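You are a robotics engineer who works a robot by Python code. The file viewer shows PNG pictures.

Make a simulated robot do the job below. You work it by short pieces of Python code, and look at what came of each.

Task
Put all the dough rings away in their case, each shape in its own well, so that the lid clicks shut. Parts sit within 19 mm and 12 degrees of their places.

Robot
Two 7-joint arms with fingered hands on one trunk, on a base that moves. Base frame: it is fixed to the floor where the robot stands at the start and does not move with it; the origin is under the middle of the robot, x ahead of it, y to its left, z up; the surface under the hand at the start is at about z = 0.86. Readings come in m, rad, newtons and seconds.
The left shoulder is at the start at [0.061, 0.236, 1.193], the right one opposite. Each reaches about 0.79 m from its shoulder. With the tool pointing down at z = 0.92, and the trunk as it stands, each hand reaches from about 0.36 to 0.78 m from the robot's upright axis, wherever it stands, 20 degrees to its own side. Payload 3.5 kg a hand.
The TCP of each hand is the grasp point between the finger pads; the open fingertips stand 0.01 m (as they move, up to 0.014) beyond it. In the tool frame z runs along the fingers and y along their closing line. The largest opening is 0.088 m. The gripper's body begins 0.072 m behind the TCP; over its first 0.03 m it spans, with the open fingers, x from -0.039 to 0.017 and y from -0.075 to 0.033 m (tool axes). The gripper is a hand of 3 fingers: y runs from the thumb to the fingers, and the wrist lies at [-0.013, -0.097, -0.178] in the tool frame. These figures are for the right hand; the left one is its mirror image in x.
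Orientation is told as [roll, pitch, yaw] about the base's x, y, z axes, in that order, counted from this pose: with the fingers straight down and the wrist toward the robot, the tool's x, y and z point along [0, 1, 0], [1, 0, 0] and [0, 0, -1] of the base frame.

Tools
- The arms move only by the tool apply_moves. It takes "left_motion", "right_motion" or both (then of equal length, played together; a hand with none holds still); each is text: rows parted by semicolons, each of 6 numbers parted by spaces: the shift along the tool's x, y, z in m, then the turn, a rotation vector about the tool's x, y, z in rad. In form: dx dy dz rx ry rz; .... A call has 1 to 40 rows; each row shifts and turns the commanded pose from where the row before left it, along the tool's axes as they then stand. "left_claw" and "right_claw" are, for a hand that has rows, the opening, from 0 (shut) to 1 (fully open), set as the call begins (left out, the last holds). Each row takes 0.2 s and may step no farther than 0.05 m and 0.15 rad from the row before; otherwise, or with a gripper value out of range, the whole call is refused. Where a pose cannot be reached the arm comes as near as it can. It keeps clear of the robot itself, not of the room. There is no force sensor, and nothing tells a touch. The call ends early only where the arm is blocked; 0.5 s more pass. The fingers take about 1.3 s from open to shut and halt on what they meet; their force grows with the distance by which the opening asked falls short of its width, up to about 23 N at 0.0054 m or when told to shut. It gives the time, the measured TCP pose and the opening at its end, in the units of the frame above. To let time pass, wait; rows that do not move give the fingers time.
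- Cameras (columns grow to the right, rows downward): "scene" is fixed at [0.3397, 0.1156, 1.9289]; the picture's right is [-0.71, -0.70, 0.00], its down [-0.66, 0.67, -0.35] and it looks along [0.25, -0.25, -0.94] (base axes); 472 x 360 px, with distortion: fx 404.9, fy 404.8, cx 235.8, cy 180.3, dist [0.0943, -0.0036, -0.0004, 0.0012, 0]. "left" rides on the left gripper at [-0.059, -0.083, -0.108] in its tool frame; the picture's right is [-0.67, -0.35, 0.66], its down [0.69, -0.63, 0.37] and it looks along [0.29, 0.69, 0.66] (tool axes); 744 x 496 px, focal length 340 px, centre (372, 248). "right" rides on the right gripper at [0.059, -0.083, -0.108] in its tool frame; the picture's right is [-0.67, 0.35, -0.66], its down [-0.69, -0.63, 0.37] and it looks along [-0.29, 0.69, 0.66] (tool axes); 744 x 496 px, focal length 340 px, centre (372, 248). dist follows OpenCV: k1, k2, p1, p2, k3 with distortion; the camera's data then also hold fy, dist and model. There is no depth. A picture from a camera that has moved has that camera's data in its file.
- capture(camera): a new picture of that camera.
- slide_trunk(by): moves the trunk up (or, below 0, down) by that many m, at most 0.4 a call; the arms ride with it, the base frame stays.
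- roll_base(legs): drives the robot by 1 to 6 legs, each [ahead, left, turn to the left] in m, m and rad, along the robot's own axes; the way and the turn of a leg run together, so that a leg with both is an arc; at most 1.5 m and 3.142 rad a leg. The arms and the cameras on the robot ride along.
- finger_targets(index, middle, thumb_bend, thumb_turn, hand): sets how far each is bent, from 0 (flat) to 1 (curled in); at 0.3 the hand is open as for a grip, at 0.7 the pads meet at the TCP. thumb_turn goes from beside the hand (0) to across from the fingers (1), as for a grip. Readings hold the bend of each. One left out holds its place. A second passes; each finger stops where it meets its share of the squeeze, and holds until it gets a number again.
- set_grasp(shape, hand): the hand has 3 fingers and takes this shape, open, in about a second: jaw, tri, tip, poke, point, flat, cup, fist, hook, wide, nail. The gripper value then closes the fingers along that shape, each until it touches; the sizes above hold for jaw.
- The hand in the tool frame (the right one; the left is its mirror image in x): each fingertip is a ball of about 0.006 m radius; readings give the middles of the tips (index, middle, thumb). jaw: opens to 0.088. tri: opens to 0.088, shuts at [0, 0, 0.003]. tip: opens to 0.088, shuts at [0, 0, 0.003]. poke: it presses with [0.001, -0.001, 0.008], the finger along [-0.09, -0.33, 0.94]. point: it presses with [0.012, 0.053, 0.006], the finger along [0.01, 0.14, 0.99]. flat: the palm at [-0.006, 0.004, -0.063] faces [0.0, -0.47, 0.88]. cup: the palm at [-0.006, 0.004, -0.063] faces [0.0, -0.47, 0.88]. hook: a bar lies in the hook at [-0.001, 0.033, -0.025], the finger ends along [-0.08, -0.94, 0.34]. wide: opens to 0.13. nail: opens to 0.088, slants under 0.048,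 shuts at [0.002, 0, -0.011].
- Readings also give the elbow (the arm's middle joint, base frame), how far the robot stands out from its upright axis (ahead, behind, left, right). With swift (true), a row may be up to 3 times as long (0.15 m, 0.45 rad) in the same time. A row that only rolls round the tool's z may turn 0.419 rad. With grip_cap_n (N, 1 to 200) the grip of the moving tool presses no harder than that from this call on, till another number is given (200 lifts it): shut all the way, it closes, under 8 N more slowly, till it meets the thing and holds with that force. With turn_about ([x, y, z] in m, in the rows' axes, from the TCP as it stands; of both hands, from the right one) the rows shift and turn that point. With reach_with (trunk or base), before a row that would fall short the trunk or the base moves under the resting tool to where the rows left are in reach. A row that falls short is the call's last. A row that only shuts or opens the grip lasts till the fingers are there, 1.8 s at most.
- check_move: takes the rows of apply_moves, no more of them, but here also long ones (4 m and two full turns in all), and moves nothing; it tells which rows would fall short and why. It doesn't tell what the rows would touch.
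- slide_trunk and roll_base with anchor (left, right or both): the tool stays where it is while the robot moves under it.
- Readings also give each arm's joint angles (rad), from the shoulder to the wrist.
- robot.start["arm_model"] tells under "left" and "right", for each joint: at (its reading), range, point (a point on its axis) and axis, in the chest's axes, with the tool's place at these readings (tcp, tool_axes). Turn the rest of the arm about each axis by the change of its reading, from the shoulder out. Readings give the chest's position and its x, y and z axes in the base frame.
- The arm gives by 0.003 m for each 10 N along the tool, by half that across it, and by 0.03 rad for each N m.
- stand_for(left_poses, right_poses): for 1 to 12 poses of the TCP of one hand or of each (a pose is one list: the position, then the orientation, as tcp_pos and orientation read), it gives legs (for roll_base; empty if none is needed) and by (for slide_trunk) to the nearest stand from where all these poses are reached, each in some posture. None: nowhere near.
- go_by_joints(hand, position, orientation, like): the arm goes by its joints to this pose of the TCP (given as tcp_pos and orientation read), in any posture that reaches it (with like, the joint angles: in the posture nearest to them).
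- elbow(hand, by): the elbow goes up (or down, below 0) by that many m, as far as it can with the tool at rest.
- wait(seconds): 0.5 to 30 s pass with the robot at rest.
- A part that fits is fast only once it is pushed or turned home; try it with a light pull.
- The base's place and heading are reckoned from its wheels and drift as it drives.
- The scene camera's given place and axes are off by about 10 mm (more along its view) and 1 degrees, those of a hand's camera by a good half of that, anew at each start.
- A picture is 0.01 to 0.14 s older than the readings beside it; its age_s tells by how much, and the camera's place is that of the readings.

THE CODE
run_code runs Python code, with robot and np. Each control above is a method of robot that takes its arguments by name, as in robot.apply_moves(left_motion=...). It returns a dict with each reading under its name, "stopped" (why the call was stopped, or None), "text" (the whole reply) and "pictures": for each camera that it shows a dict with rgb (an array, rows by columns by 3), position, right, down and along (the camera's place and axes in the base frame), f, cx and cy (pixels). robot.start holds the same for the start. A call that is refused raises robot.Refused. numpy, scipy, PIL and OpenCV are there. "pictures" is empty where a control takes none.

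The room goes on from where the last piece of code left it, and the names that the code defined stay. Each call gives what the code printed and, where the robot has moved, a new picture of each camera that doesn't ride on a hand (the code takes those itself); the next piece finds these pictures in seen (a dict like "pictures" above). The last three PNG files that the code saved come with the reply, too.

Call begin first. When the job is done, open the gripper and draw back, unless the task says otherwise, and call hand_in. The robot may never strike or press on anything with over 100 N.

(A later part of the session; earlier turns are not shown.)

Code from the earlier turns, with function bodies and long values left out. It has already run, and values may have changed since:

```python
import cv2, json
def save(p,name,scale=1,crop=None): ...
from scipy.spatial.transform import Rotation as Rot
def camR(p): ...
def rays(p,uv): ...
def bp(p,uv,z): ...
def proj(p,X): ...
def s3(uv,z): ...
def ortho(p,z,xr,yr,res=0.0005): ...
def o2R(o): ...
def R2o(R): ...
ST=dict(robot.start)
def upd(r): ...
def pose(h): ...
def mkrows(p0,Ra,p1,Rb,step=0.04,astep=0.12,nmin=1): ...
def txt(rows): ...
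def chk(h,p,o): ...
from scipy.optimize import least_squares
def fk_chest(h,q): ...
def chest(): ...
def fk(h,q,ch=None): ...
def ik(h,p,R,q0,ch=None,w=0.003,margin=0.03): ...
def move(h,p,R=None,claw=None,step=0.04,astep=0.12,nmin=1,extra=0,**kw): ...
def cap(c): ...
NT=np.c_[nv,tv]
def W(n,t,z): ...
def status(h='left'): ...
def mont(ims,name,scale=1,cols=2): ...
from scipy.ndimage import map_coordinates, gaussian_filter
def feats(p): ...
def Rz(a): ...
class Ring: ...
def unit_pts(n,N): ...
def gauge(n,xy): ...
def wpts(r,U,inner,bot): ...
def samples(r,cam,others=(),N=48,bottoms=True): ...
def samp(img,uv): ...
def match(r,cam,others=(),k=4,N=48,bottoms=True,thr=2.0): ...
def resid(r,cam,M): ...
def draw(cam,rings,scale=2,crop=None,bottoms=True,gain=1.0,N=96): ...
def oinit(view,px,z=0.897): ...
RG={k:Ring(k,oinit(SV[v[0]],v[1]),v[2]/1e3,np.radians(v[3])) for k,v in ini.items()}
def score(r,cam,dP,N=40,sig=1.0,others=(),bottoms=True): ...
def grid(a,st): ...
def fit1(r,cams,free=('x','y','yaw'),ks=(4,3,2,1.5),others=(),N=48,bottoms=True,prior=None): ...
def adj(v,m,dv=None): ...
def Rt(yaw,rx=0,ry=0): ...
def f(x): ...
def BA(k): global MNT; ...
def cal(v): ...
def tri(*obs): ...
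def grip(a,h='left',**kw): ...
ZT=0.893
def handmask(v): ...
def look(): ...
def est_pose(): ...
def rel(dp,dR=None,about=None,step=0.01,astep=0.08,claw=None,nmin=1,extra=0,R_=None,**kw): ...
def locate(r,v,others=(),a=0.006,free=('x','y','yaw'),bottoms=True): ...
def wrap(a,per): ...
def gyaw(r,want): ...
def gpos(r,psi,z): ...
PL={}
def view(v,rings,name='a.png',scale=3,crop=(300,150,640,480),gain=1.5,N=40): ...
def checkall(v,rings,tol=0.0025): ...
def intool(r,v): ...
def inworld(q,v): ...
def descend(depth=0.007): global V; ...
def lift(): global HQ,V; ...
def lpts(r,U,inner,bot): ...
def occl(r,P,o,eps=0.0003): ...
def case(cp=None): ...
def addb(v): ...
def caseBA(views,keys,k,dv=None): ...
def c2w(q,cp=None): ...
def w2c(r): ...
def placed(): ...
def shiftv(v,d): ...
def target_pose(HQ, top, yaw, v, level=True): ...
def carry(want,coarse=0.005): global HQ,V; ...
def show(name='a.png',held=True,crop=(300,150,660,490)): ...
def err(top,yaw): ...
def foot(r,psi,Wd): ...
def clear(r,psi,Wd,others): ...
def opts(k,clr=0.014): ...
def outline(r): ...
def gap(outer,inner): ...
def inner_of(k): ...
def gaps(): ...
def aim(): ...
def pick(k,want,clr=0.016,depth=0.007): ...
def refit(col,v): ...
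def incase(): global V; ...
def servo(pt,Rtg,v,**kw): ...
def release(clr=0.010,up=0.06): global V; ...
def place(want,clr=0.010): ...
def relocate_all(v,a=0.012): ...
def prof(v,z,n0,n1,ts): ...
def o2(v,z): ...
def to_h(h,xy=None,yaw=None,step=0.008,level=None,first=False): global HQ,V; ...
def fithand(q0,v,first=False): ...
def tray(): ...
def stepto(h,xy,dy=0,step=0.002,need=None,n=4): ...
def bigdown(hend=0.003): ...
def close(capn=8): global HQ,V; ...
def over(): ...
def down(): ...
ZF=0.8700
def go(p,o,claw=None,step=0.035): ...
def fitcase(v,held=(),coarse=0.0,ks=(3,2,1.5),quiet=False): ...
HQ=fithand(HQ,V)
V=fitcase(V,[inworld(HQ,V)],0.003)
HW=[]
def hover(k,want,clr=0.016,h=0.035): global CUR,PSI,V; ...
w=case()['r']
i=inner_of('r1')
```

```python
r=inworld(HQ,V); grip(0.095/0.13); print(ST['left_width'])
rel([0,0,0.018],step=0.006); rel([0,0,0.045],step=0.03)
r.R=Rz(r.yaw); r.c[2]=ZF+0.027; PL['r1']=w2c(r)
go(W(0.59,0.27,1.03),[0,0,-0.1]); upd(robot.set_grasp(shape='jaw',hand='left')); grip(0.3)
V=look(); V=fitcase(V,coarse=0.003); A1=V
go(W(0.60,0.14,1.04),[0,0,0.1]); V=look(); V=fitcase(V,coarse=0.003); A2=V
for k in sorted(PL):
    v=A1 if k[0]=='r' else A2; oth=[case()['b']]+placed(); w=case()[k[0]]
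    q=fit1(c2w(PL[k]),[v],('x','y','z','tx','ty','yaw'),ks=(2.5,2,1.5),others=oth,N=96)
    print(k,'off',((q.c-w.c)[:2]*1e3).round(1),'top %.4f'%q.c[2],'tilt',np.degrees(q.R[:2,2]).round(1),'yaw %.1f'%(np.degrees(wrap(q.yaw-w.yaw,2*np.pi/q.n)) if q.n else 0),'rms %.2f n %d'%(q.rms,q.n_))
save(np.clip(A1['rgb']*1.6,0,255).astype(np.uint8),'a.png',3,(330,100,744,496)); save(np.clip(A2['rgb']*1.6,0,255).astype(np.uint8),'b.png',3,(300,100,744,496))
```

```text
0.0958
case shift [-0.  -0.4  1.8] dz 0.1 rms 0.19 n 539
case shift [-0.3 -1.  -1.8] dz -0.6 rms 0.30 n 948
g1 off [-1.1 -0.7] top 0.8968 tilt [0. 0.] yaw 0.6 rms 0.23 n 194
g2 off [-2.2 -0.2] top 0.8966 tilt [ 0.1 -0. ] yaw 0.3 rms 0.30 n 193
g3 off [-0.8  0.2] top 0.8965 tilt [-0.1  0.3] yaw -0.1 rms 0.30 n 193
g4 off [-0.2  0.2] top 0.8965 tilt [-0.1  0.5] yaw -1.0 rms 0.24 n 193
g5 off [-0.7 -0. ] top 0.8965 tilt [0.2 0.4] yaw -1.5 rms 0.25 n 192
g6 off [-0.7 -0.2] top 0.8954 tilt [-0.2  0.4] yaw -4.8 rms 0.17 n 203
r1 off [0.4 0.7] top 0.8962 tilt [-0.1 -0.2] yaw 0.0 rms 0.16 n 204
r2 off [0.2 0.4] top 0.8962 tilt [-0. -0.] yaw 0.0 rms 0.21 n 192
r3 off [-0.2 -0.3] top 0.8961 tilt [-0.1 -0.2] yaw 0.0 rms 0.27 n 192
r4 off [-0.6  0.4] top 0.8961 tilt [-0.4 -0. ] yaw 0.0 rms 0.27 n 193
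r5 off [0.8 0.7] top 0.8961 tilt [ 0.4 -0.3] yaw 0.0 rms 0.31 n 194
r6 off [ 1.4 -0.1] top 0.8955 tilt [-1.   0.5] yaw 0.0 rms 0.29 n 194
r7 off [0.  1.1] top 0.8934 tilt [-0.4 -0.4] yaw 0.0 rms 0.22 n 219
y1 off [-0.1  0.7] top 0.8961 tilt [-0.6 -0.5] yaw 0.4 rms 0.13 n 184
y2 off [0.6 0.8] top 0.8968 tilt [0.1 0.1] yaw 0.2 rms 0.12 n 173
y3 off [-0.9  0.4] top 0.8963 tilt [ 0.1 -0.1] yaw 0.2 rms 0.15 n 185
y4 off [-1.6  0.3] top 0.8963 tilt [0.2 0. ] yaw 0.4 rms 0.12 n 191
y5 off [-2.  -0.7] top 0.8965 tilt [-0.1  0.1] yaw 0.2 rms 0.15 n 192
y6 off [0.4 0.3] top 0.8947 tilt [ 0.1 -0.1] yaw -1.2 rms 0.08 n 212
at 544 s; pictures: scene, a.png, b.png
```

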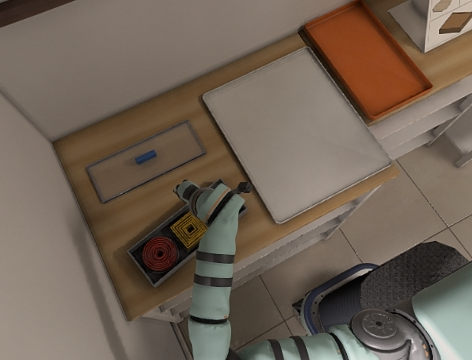

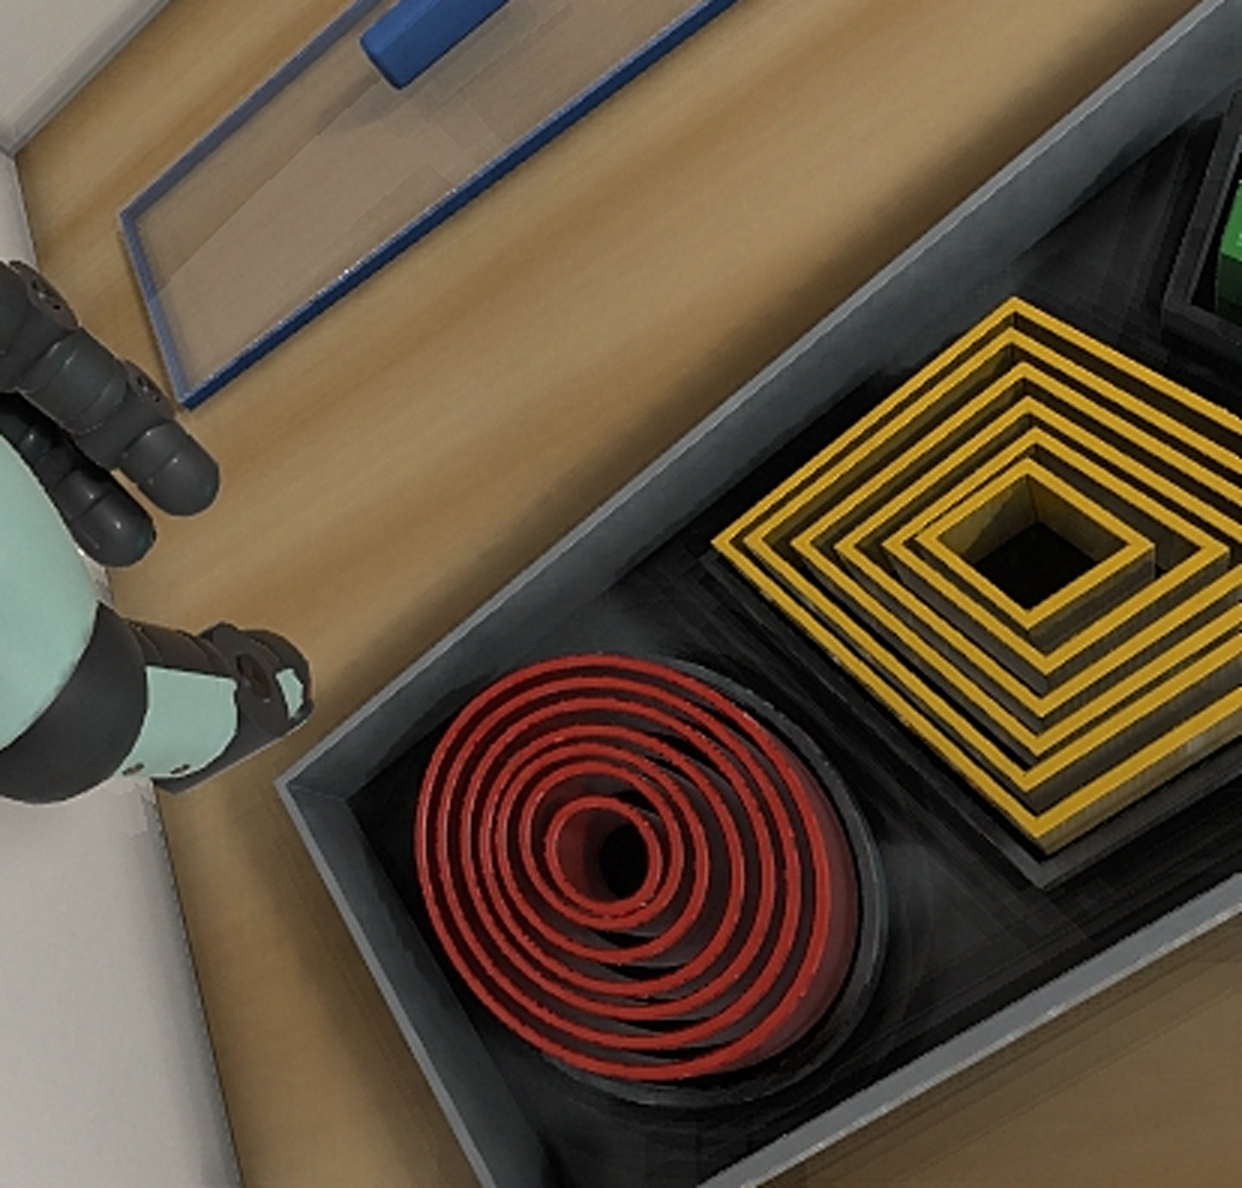

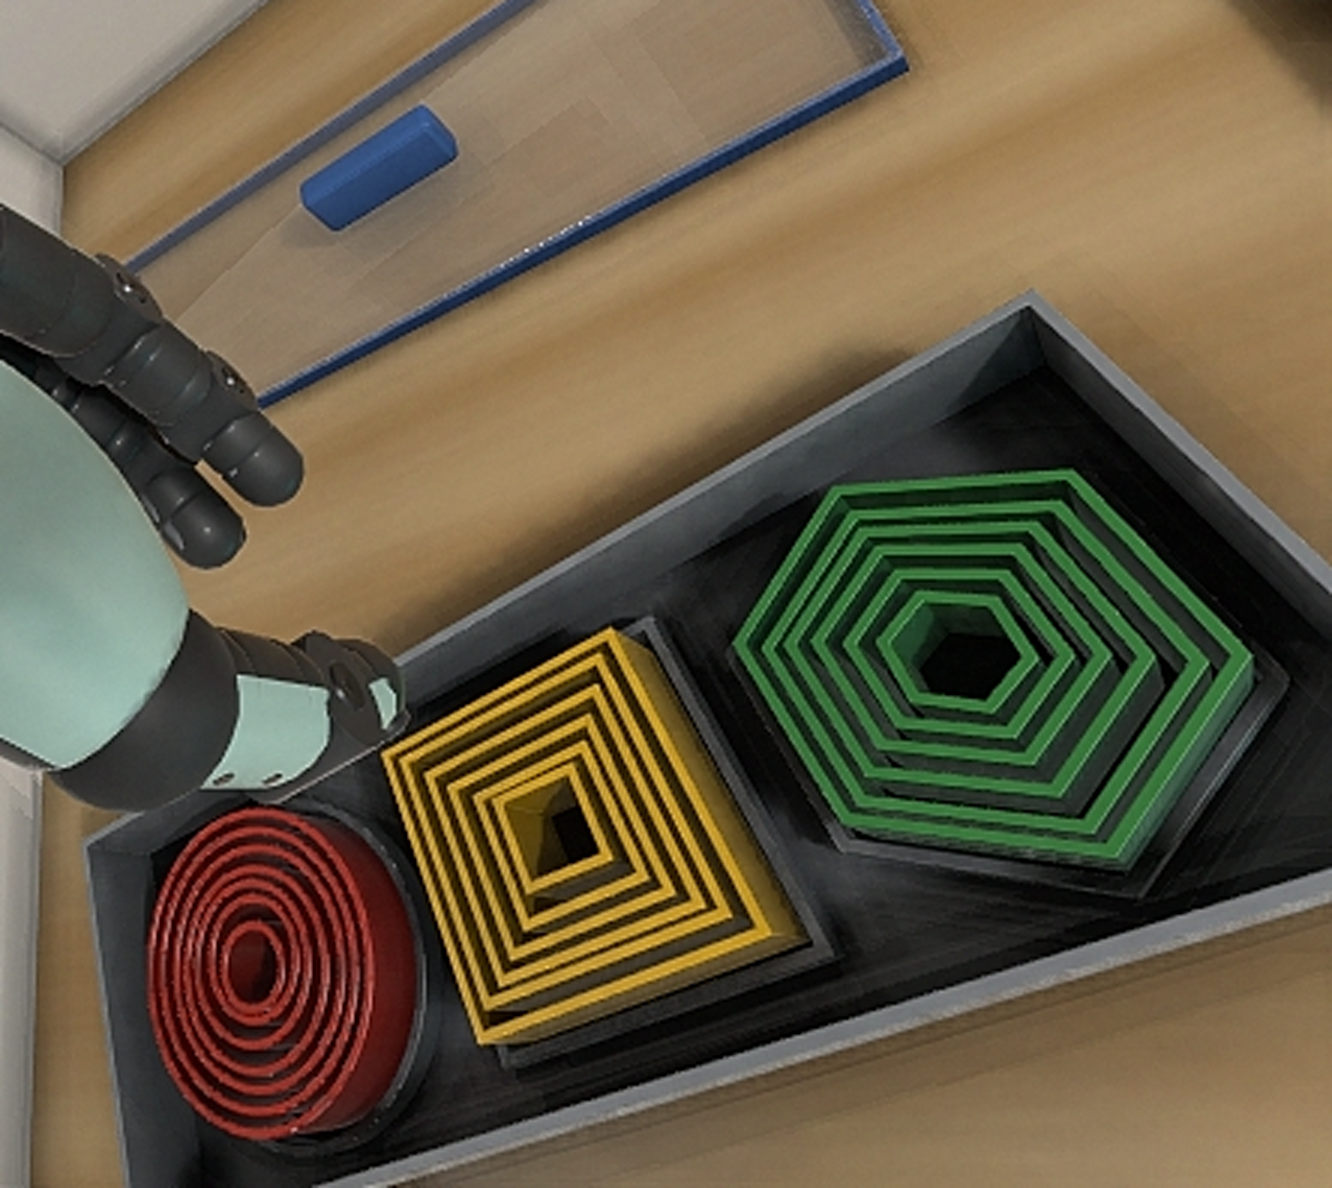

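```python
r=upd(robot.roll_base(legs=[[0.07,0,0]])); print(np.array(ST['robot x, y, heading'][:2]+[0])@NT,ST['robot x, y, heading'])
LD=[]
for p,o in [(W(0.66,0.17,1.04),[0,0,0.1]),(W(0.78,0.26,0.99),[0,0,0.0]),(W(0.80,0.12,1.0),[0,0,0.1]),(W(0.82,0.20,1.03),[0,0,-0.3]),(W(0.80,0.17,0.94),[0,0,-0.3])]:
    go(p,o); status(); LD.append(look())
LD[0]=fitcase(LD[0],coarse=0.006)
B=lambda v,g=1.6:np.clip(v['rgb']*g,0,255).astype(np.uint8)
save(B(LD[1]),'a.png',2); save(B(LD[2]),'b.png',2); mont([B(LD[0]),B(LD[3]),B(LD[4])],'m1.png')
```

```text
[ 0.1365 -0.2629] [0.0556, -0.2909, -0.3]
tcp [ 0.6802 -0.0245  1.04  ] nt [0.6588 0.171 ] o [ 0.    -0.003  0.1  ] w 0.0277 elb [0.3008 0.2564] 1.164 q [0.953, 1.733, -0.475, 1.868, 1.794, -1.593, 1.391] out [0.562, 0.26, 0.592, 0.604]
tcp [0.8225 0.0272 0.9915] nt [0.7804 0.2613] o [-0.002 -0.001 -0.001] w 0.0277 elb [0.4055 0.221 ] 1.0918 q [1.154, 1.29, -0.51, 1.086, 1.574, -1.482, 0.723] out [0.684, 0.26, 0.57, 0.604]
tcp [ 0.8024 -0.1159  0.999 ] nt [0.802  0.1184] o [0.007 0.    0.101] w 0.0277 elb [0.444  0.1814] 1.0881 q [1.297, 1.143, -0.656, 1.347, 1.473, -1.742, 1.316] out [0.706, 0.259, 0.521, 0.605]
tcp [ 0.8405 -0.0421  1.0267] nt [0.8174 0.2   ] o [-0.006  0.004 -0.303] w 0.0277 elb [0.4532 0.1731] 1.1075 q [1.368, 1.127, -0.494, 0.883, 1.658, -1.592, 0.417] out [0.726, 0.259, 0.542, 0.604]
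tcp [ 0.8155 -0.0668  0.9421] nt [0.8005 0.1692] o [ 0.001 -0.003 -0.295] w 0.0277 elb [0.4204 0.2003] 1.0591 q [1.091, 1.159, -0.494, 1.199, 1.56, -1.407, 0.571] out [0.709, 0.259, 0.54, 0.604]
case shift [ 0.6 -0.1 -0.5] dz 0.8 rms 0.24 n 507
at 552 s; pictures: scene, a.png, b.png, m1.png
```

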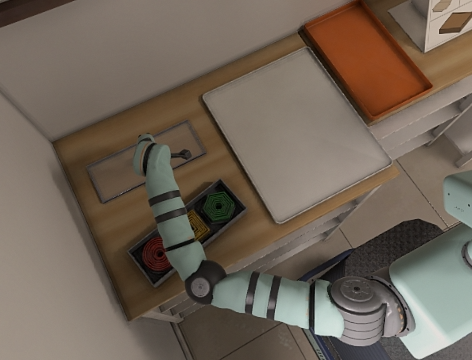

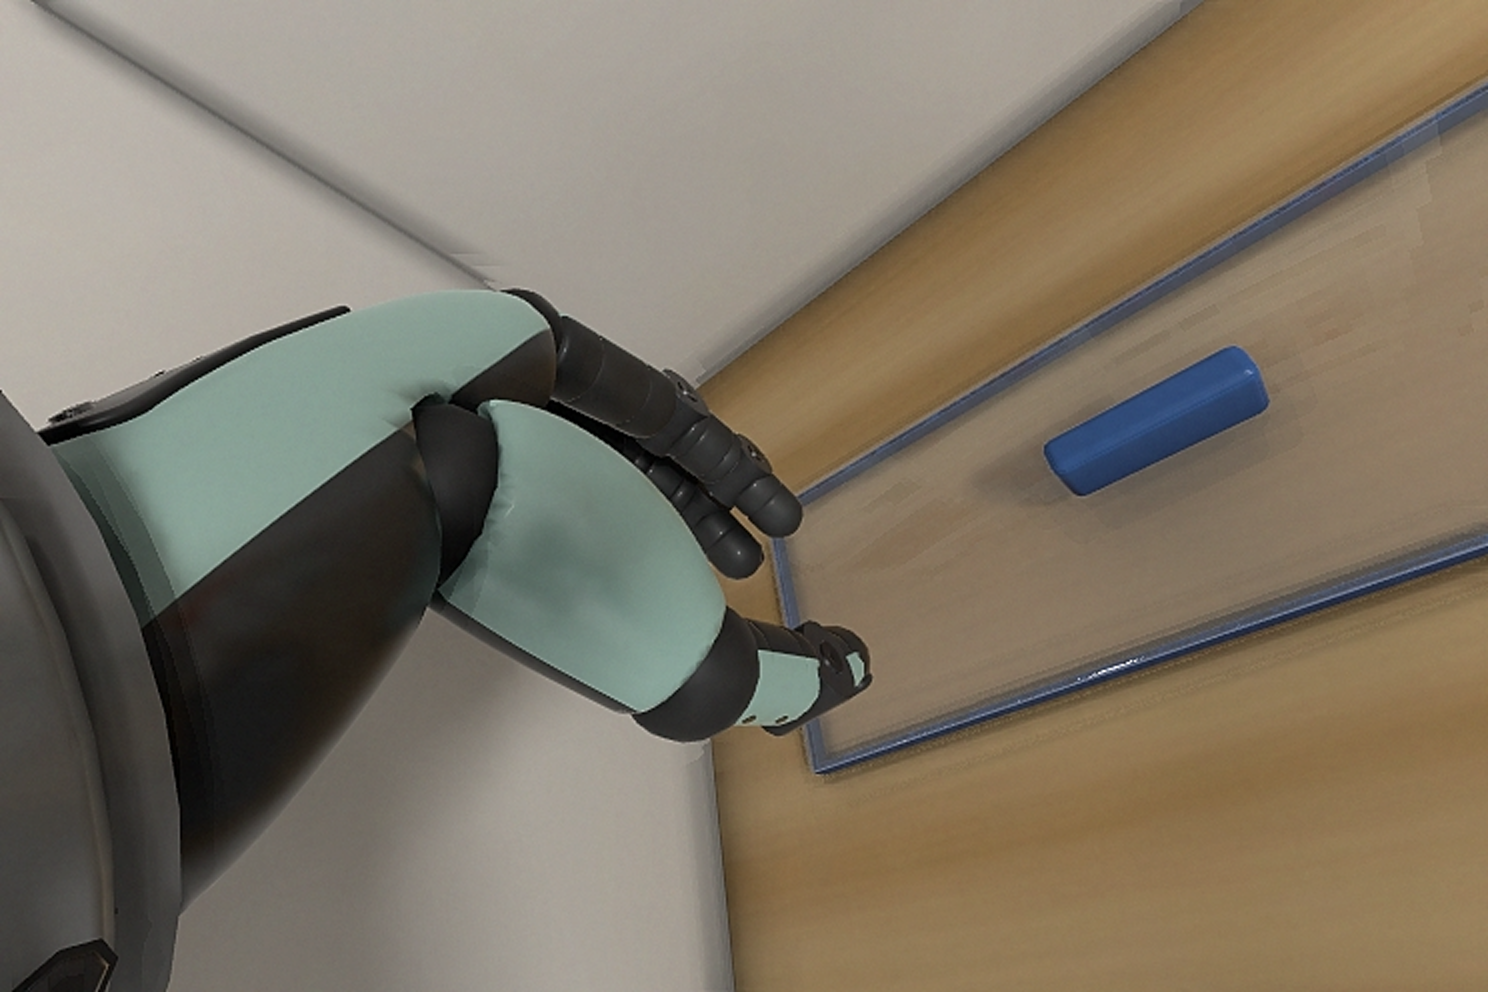

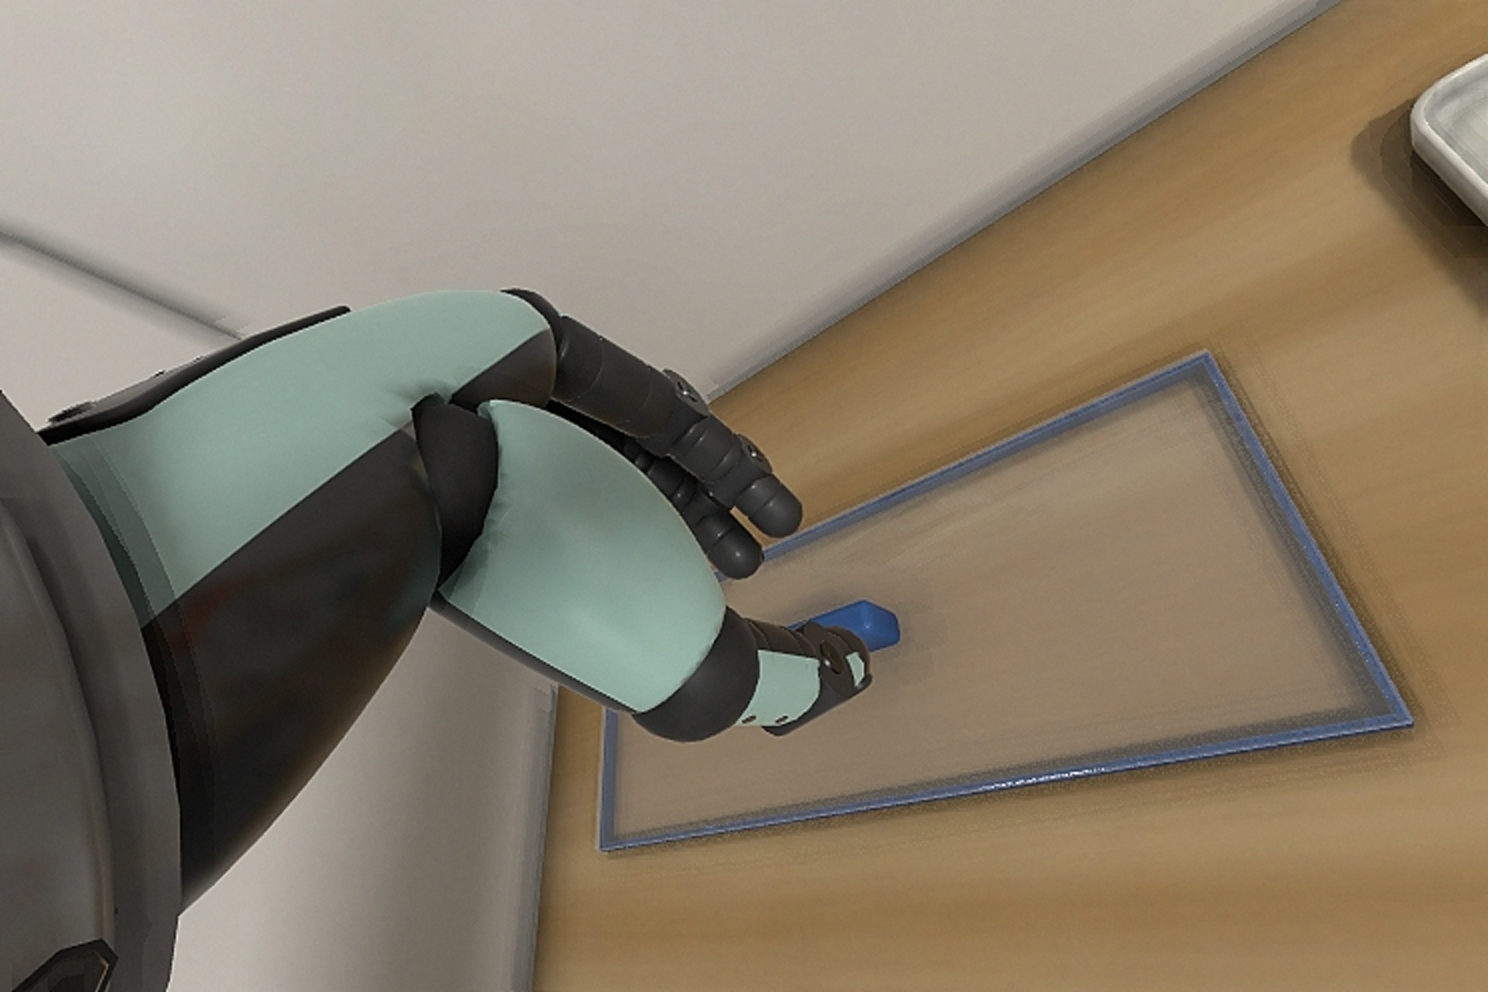

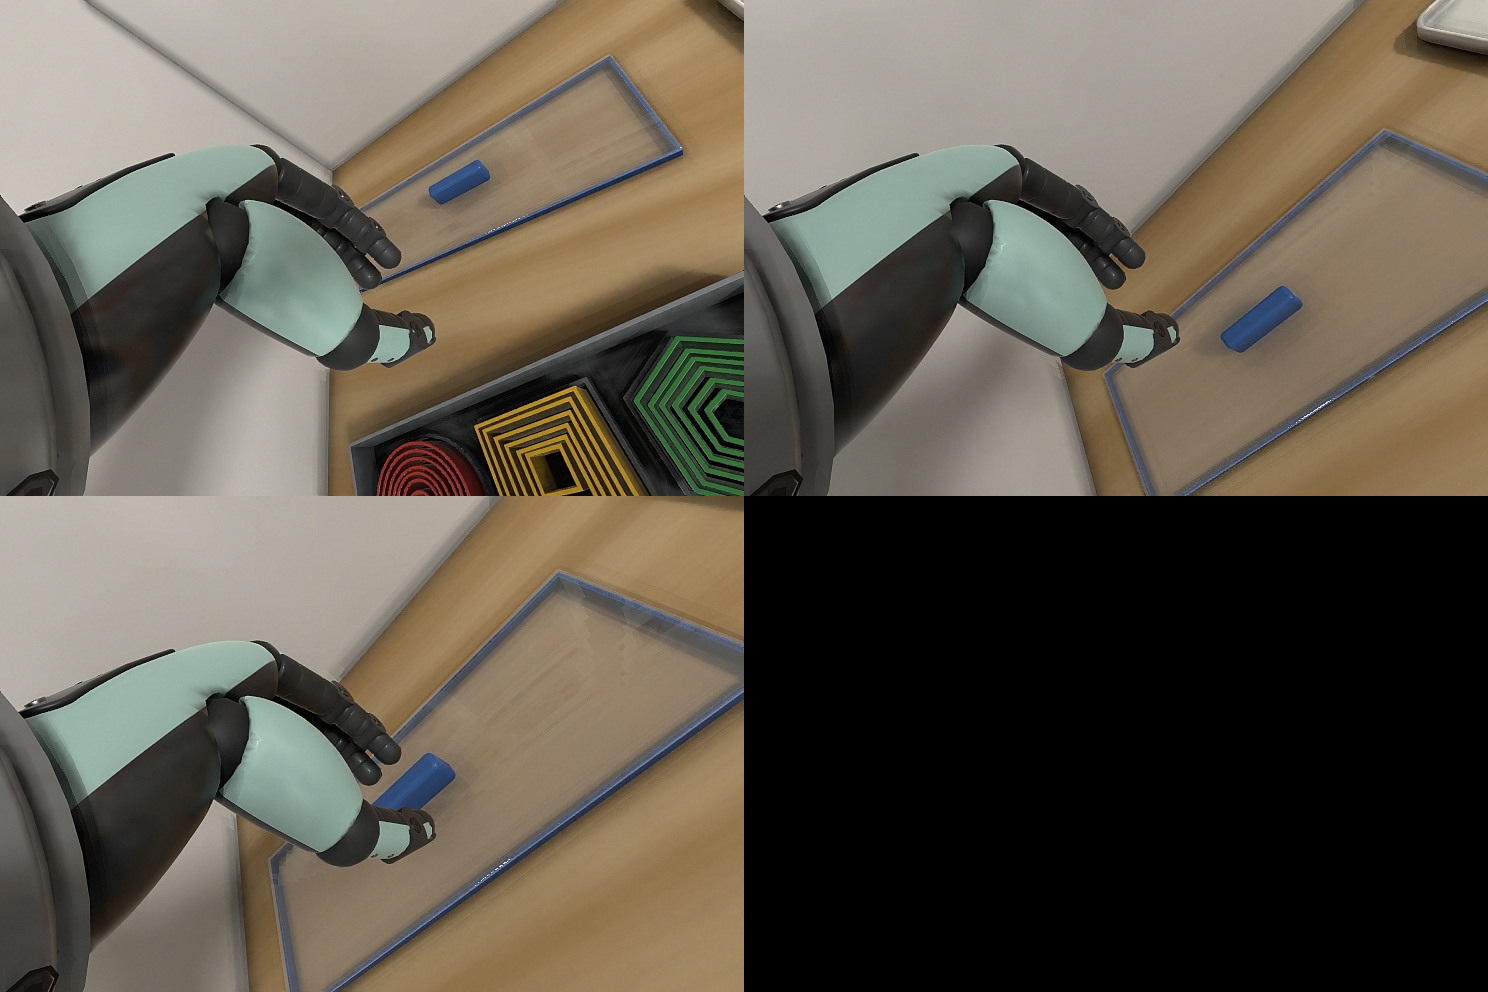

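```python
def zoom(v,c,r=24,s=10,g=1.7):
    x,y=int(c[0]),int(c[1]); im=np.pad(B(v,g),((r,r),(r,r),(0,0)))[y:y+2*r,x:x+2*r]; return cv2.resize(im,None,fx=s,fy=s,interpolation=cv2.INTER_CUBIC)
mont([zoom(LD[0],(675,150)),zoom(LD[0],(610,62)),zoom(LD[2],(698,356)),zoom(LD[2],(603,183)),zoom(LD[1],(414,380)),zoom(LD[4],(560,82))],'m1.png',cols=3)
FRl=tri((LD[0],(611,55)),(LD[2],(604,174)),(LD[3],(640,128)),(LD[4],(560,74))); print(FRl)
NRl=tri((LD[0],(683,154)),(LD[2],(706,362))); print(NRl)
NLl=tri((LD[1],(408,386)),(LD[2],(300,426))); print(NLl)
FLl=tri((LD[3],(360,373)),(LD[4],(268,365))); print(FLl)
print(np.linalg.norm((NRl-NLl)[:2]),np.linalg.norm((FRl-NRl)[:2]))
for z in (0.88,0.885,0.89):
    print(z,bp(LD[1],[(522,224),(620,173)],z),bp(LD[0],[(429,190),(481,160)],z))
```

```text
[ 0.8659 -0.2294  0.867 ]
[ 0.7487 -0.1921  0.862 ]
[0.8418 0.1097 0.8687]
[0.9542 0.0721 0.8739]
0.31586454985399715 0.12300044673744853
0.88 [[ 0.8759 -0.0332  0.88  ]
 [ 0.8573 -0.0924  0.88  ]] [[ 0.8788 -0.0292  0.88  ]
 [ 0.8607 -0.0896  0.88  ]]
0.885 [[ 0.8727 -0.0329  0.885 ]
 [ 0.8546 -0.0908  0.885 ]] [[ 0.8736 -0.0301  0.885 ]
 [ 0.8559 -0.0894  0.885 ]]
0.89 [[ 0.8696 -0.0326  0.89  ]
 [ 0.8518 -0.0892  0.89  ]] [[ 0.8685 -0.0311  0.89  ]
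 [ 0.851  -0.0893  0.89  ]]
at 552 s; pictures: m1.png
```

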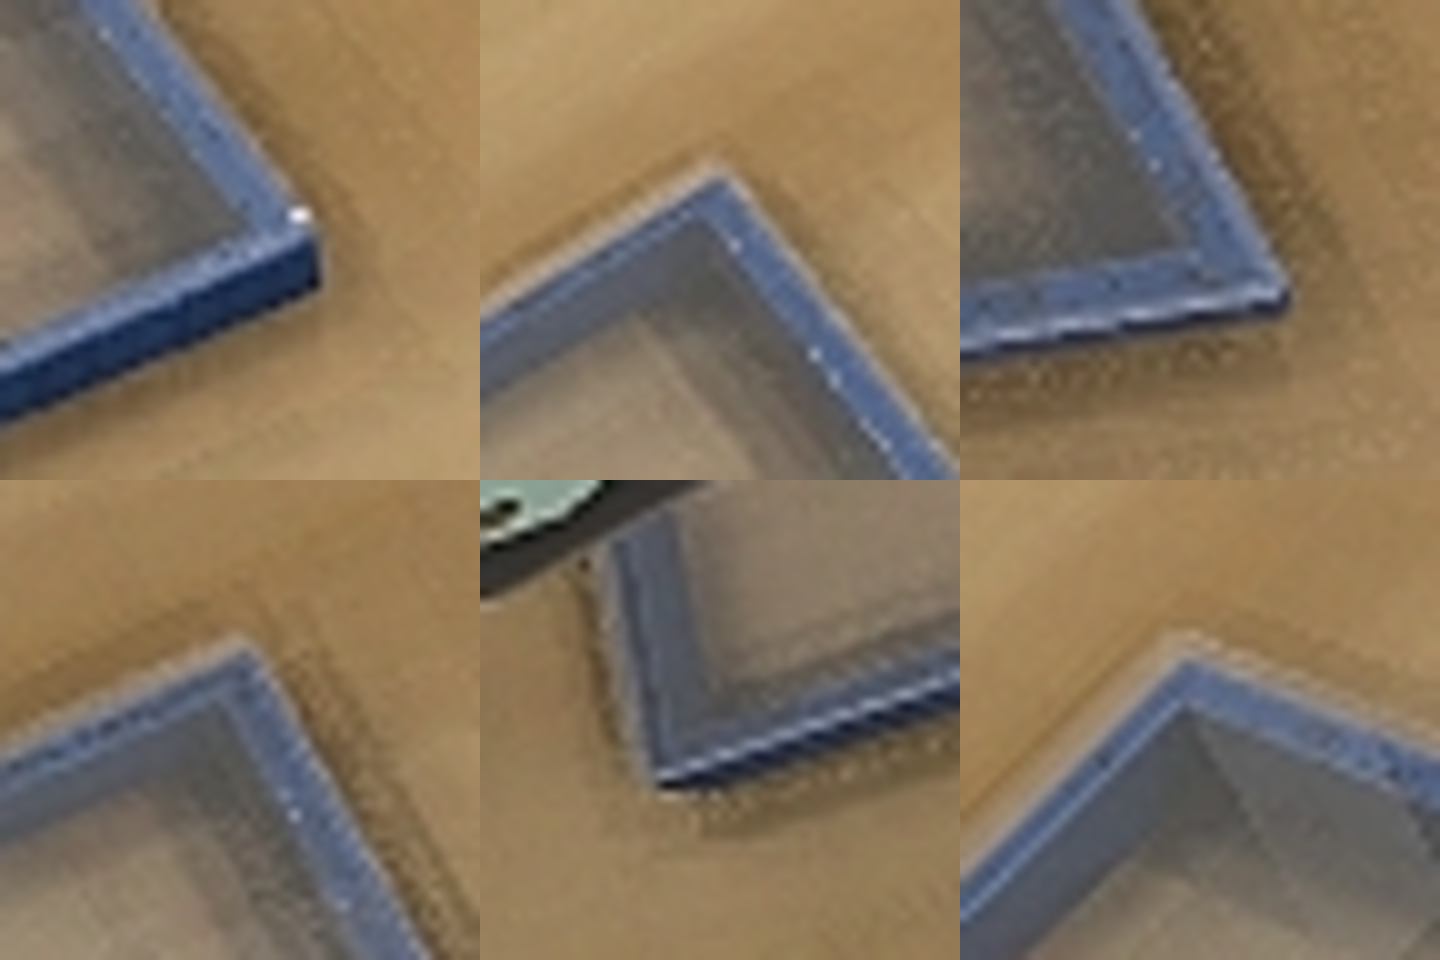

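```python
_match=match
def addl(v):
    F=feats(v)
    if 'l' not in F:
        im=v['rgb'].astype(np.float32); F['l']=gaussian_filter(im[...,2]-im[...,0],0.6); F['h']=F['l']
        v['M']['l']=(im[...,2]>im[...,0]+2).astype(np.float32); v['M']['h']=(im[...,2]>1.6*im[...,0]).astype(np.float32)
_samples=samples
def samples(r,cam,others=(),N=48,bottoms=True):
    out=_samples(r,cam,others,N,bottoms)
    if r.col in 'lh':
        U,I,Bt,uv,nn,fc=out; ok=(Bt==1)|(fc<-0.02)
        if r.col=='h': ok&=I==0
        out=[a[ok] for a in out]
    return out
LP=dict(x=0.8525,y=-0.060,yaw=-0.30,z=0.870,W=0.122,L=0.316,H=0.008,w=0.0025,hz=0.889,hW=0.016,hL=0.06,hH=0.016)
def lidm(c=None):
    c=c or LP; a=Ring('L',[c['x'],c['y'],c['z']],c['W'],c['yaw'],c['H'],c['w'],4,'l'); a.ext=(c['L']-c['W'])/2
    h=Ring('Hd',[c['x'],c['y'],c['hz']],c['hW'],c['yaw'],c['hH'],c['hW']/2,4,'h'); h.ext=(c['hL']-c['hW'])/2; return {'L':a,'Hd':h}
def lidBA(views,keys,k,dv=None,use=('L','Hd')):
    dv=np.zeros((len(views),6)) if dv is None else dv; cs=lidm(); Ms=[]
    for i,v in enumerate(views):
        addl(v); c=adj(v,np.zeros(6),dv[i])
        for nm in use:
            M=match(cs[nm],c,[cs['Hd']],k,N=200 if nm=='L' else 40,thr=3)
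            if M is not None: Ms.append((i,nm,M))
    def f(x):
        cp=dict(LP); cp.update(zip(keys,x)); cs=lidm(cp); d=x[len(keys):].reshape(-1,6); cc=[adj(v,np.zeros(6),d[i]) for i,v in enumerate(views)]
        return np.concatenate([resid(cs[nm],cc[i],M) for i,nm,M in Ms]+[(d/np.array([.0005]*3+[.001]*3)*0.5).ravel()])
    s=least_squares(f,np.r_[[LP[k_] for k_ in keys],dv.ravel()],loss='soft_l1',f_scale=0.4,x_scale=0.001,max_nfev=20)
    LP.update(zip(keys,s.x)); print(len(s.fun),1.48*np.median(np.abs(s.fun))); return s.x[len(keys):].reshape(-1,6)
dv=None
for k in (6,4,3,2,2): dv=lidBA(LD,list(LP),k,dv)
print({k:round(float(v),4) for k,v in LP.items()}); print(dv*1e3)
mont([draw(adj(LD[i],np.zeros(6),dv[i]),list(lidm().values()),1.6,(280,30,744,450),True,1.6,80) for i in (0,1,2,4)],'m1.png')
```

```text
1535 0.2798158645611471
1500 0.213259223123402
1473 0.19037567053224
1475 0.19052906121220783
1475 0.1901706491859518
{'x': 0.8541, 'y': -0.0585, 'yaw': -0.3022, 'z': 0.869, 'W': 0.1222, 'L': 0.3173, 'H': 0.0073, 'w': 0.0025, 'hz': 0.8944, 'hW': 0.013, 'hL': 0.0586, 'hH': 0.0199}
[[-0.0247  0.0608 -0.1275  1.142  -1.1567 -0.1353]
 [-0.2077  0.0882  0.1039 -0.8225 -0.6682  0.122 ]
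 [ 0.1995  0.1703 -0.3852  0.7369 -0.2402  0.5108]
 [ 0.7714 -0.6299  0.5747 -1.547   0.0699 -0.2824]
 [-0.5557  0.0349 -0.03   -0.2724 -0.0784 -0.1718]]
at 552 s; pictures: m1.png
```

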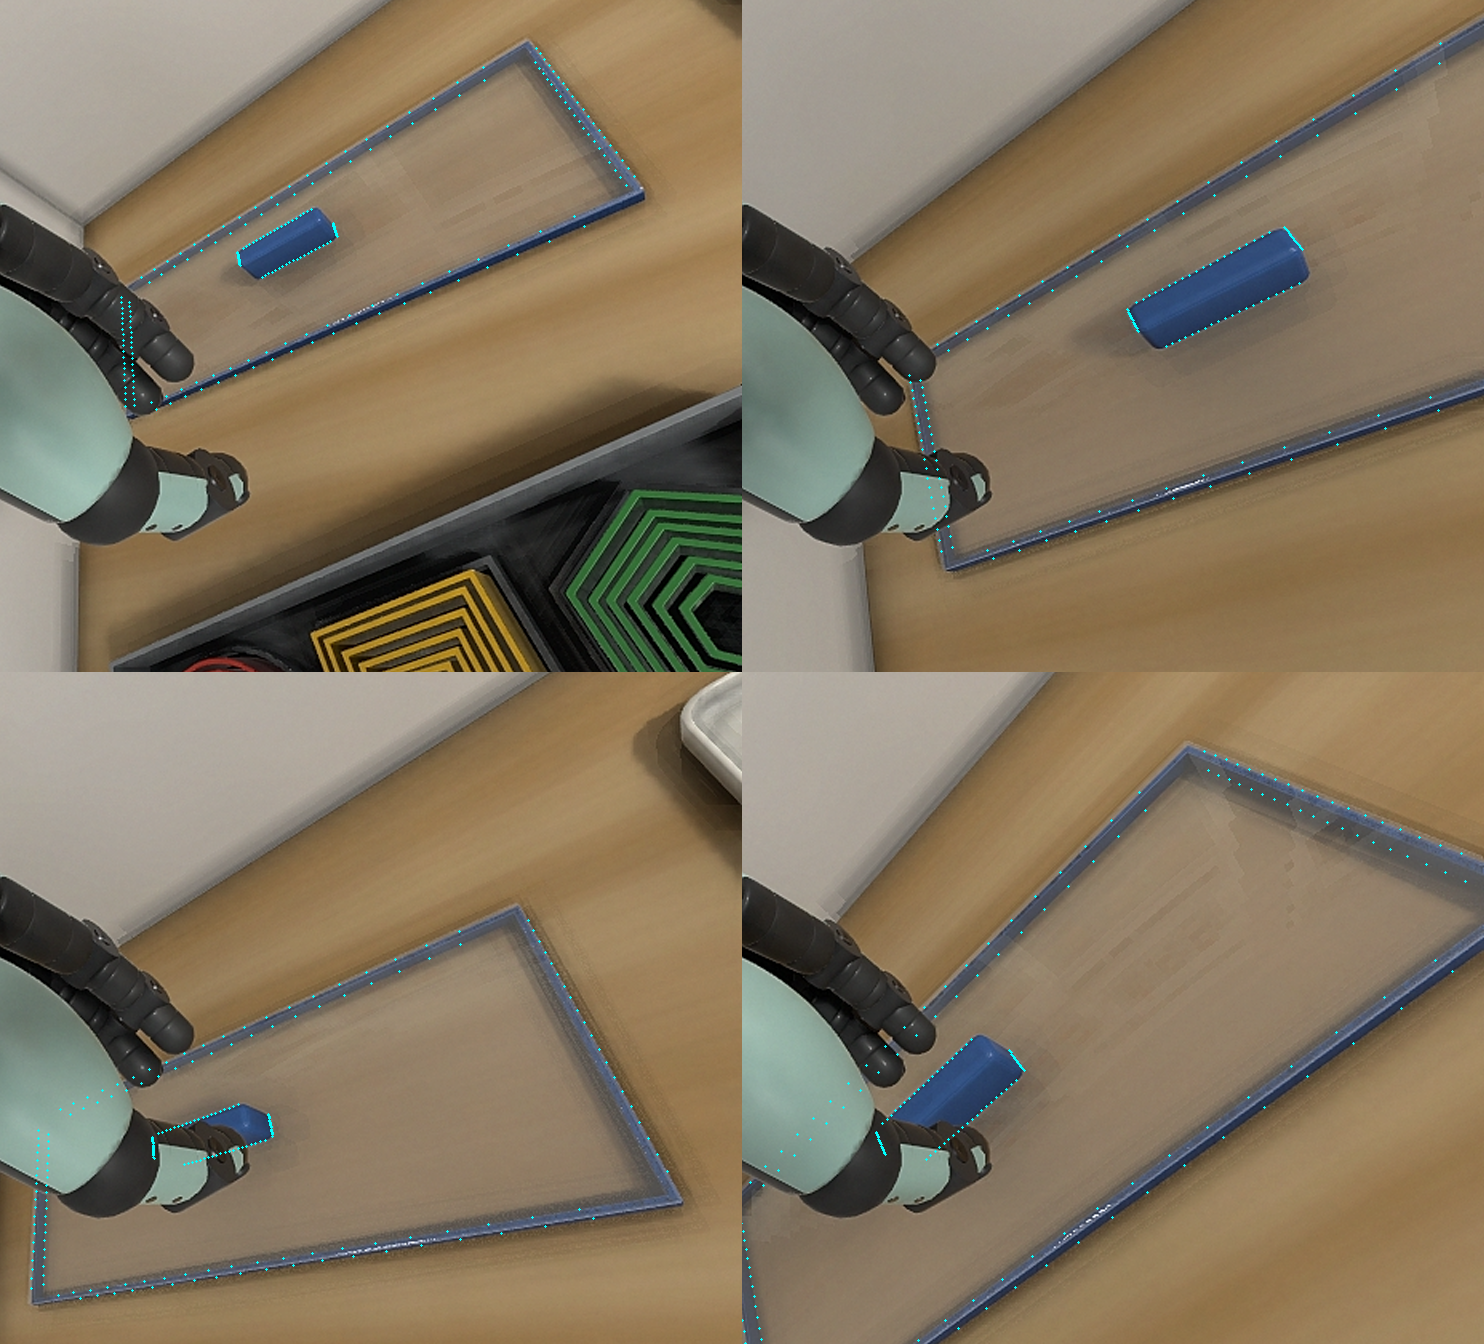

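```python
LID=lidm()['L']; HD=lidm()['Hd']; HOFF=LP['hz']-LP['z']
def handle_of(L):
    h=HD.copy(); h.R=L.R.copy(); h.c=L.c+L.R[:,2]*HOFF; return h
def fitlid(L0,v,free=6,ks=(4,3,2,2),pri=(0.05,0.05,0.05,0.02,0.02,0.02),others=()):
    addl(v); x=np.zeros(6); idx=[0,1,5] if free==3 else list(range(6))
    def app(x):
        q=L0.copy(); q.c=q.c+x[:3]*1e-3; q.R=Rot.from_rotvec(x[3:]*0.005).as_matrix()@q.R; return q
    for k in ks:
        L=app(x); h=handle_of(L); Ms=[(0,match(L,v,[h]+list(others),k,N=320,thr=2.5)),(1,match(h,v,[],k,N=40,thr=3))]; Ms=[m for m in Ms if m[1] is not None]
        def f(y):
            xx=np.zeros(6); xx[idx]=y; L=app(xx); o=(L,handle_of(L)); return np.concatenate([resid(o[i],v,M) for i,M in Ms]+[xx*pri])
        s=least_squares(f,x[idx],loss='soft_l1',f_scale=0.3,max_nfev=20); x[idx]=s.x
    L=app(x); L.rms=1.48*np.median(np.abs(s.fun)); L.n_=len(s.fun); return L
def linfo(L): return 'c %s yaw %.2f tilt %s rms %.2f n %d'%(L.c,np.degrees(L.yaw),np.degrees(L.R[:2,2]).round(2),L.rms,L.n_)
psi=LID.yaw; Rg=o2R([0,0,psi])
go(gpos(LID,psi,0.93),Rg,claw=0.40); V=look(); LID=fitlid(LID,V,3); print(linfo(LID))
servo(gpos(LID,psi,0.908),Rg,V); V=look(); LID=fitlid(LID,V,3); print(linfo(LID),intool(LID,V).c*1e3)
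servo(gpos(LID,psi,0.8865),Rg,V,step=0.006); V=look(); LID=fitlid(LID,V,3); print(linfo(LID),intool(LID,V).c*1e3)
grip(0,grip_cap_n=18); print(ST['left_width'],np.array(ST['left_fingertips']).ravel()*1e3)
V=look(); LID=fitlid(LID,V,ks=(8,6,4,3,2,2)); print(linfo(LID),intool(LID,V).c*1e3)
LQ=intool(LID,V)
rel([0,0,0.02],step=0.005,extra=1); V=look(); LID=fitlid(inworld(LQ,V),V,ks=(8,6,4,3,2,2)); LQ=intool(LID,V); print(linfo(LID),LQ.c*1e3)
save(draw(V,[LID,handle_of(LID)],2,None,True,1.6,120),'a.png')
```

```text
c [ 0.8536 -0.0584  0.869 ] yaw -17.31 tilt [0. 0.] rms 0.66 n 348
c [ 0.8541 -0.0588  0.869 ] yaw -17.17 tilt [0. 0.] rms 0.50 n 311 [ 0.3984  1.1798 41.6034]
c [ 0.8537 -0.0581  0.869 ] yaw -17.33 tilt [0. 0.] rms 0.35 n 238 [-0.0077 -0.2753 15.7796]
0.0108 [ -5.4   9.4   3.1   9.5   8.8   2.6   0.1 -12.    1.4]
c [ 0.8524 -0.0577  0.8689] yaw -17.28 tilt [ 0.35 -0.04] rms 0.32 n 231 [ 0.0218 -1.7573 15.557 ]
c [ 0.8519 -0.0587  0.8905] yaw -24.43 tilt [3.25 1.99] rms 0.62 n 264 [-1.3528 -2.205  15.7005]
at 559 s; pictures: scene, a.png
```

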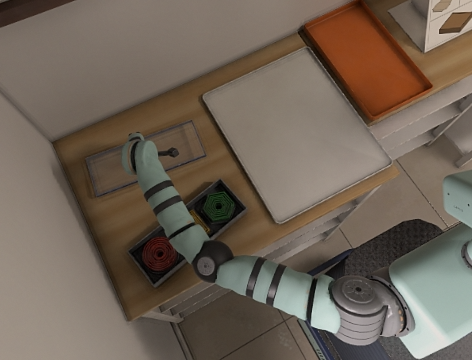

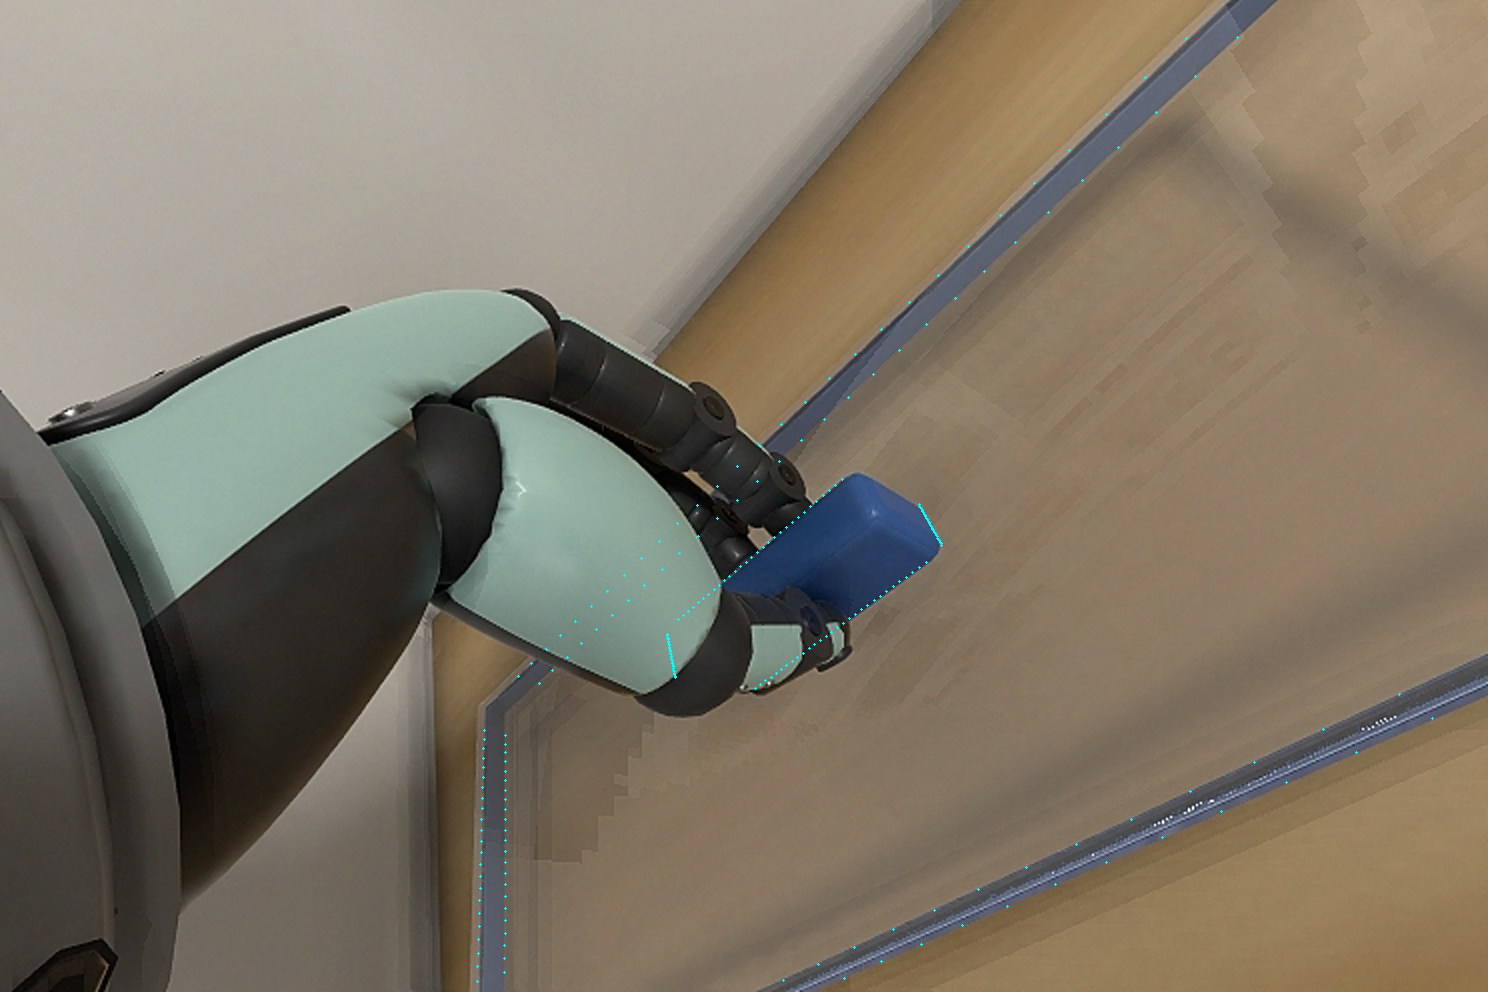

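```python
def lidlook(ks=(6,4,3,2,2)):
    global V,LID,LQ
    V=look(); LID=fitlid(inworld(LQ,V),V,ks=ks); old=LQ; LQ=intool(LID,V)
    print(linfo(LID),'in tool',(LQ.c*1e3).round(1),'turned in hand (deg)',np.degrees(Rot.from_matrix(LQ.R@old.R.T).as_rotvec()).round(2))
lidlook((10,8,6,4,3,2,2)); upd(robot.wait(seconds=1.5)); lidlook(); print(ST['left_width'],np.array(ST['left_fingertips']).ravel()*1e3)
rel([0,0,0.055],step=0.008,extra=1); lidlook()
def lid_target(c,yaw):
    Rn=Rz(yaw)@LQ.R.T; return np.array(c)-Rn@LQ.c,Rn
p,R=lid_target(LID.c,-0.25); print(R2o(R)); servo(p,R,V,astep=0.03); lidlook()
save(draw(V,[LID,handle_of(LID)],2,None,True,1.6,160),'a.png')
```

```text
c [ 0.8519 -0.0587  0.8906] yaw -24.43 tilt [3.24 1.99] rms 0.58 n 263 in tool [-1.3 -2.2 15.7] turned in hand (deg) [-0.01  0.   -0.  ]
c [ 0.8522 -0.0583  0.8902] yaw -20.36 tilt [2.18 0.98] rms 0.58 n 283 in tool [-1.  -2.  15.9] turned in hand (deg) [-0.58  1.35 -4.02]
0.0079 [ -7.4   7.9   3.6   8.8   9.2   3.    0.1 -12.    1.4]
c [ 0.8525 -0.0576  0.9467] yaw -10.13 tilt [1.44 0.26] rms 0.60 n 152 in tool [-1.  -2.9 14.2] turned in hand (deg) [ -0.24   1.13 -10.24]
[ 0.0122 -0.0225 -0.3702]
c [ 0.8532 -0.0586  0.9453] yaw -15.73 tilt [ 0.64 -0.14] rms 0.44 n 256 in tool [-0.3 -2.  15.7] turned in hand (deg) [ 0.47 -0.37  1.34]
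at 563 s; pictures: scene, a.png
```

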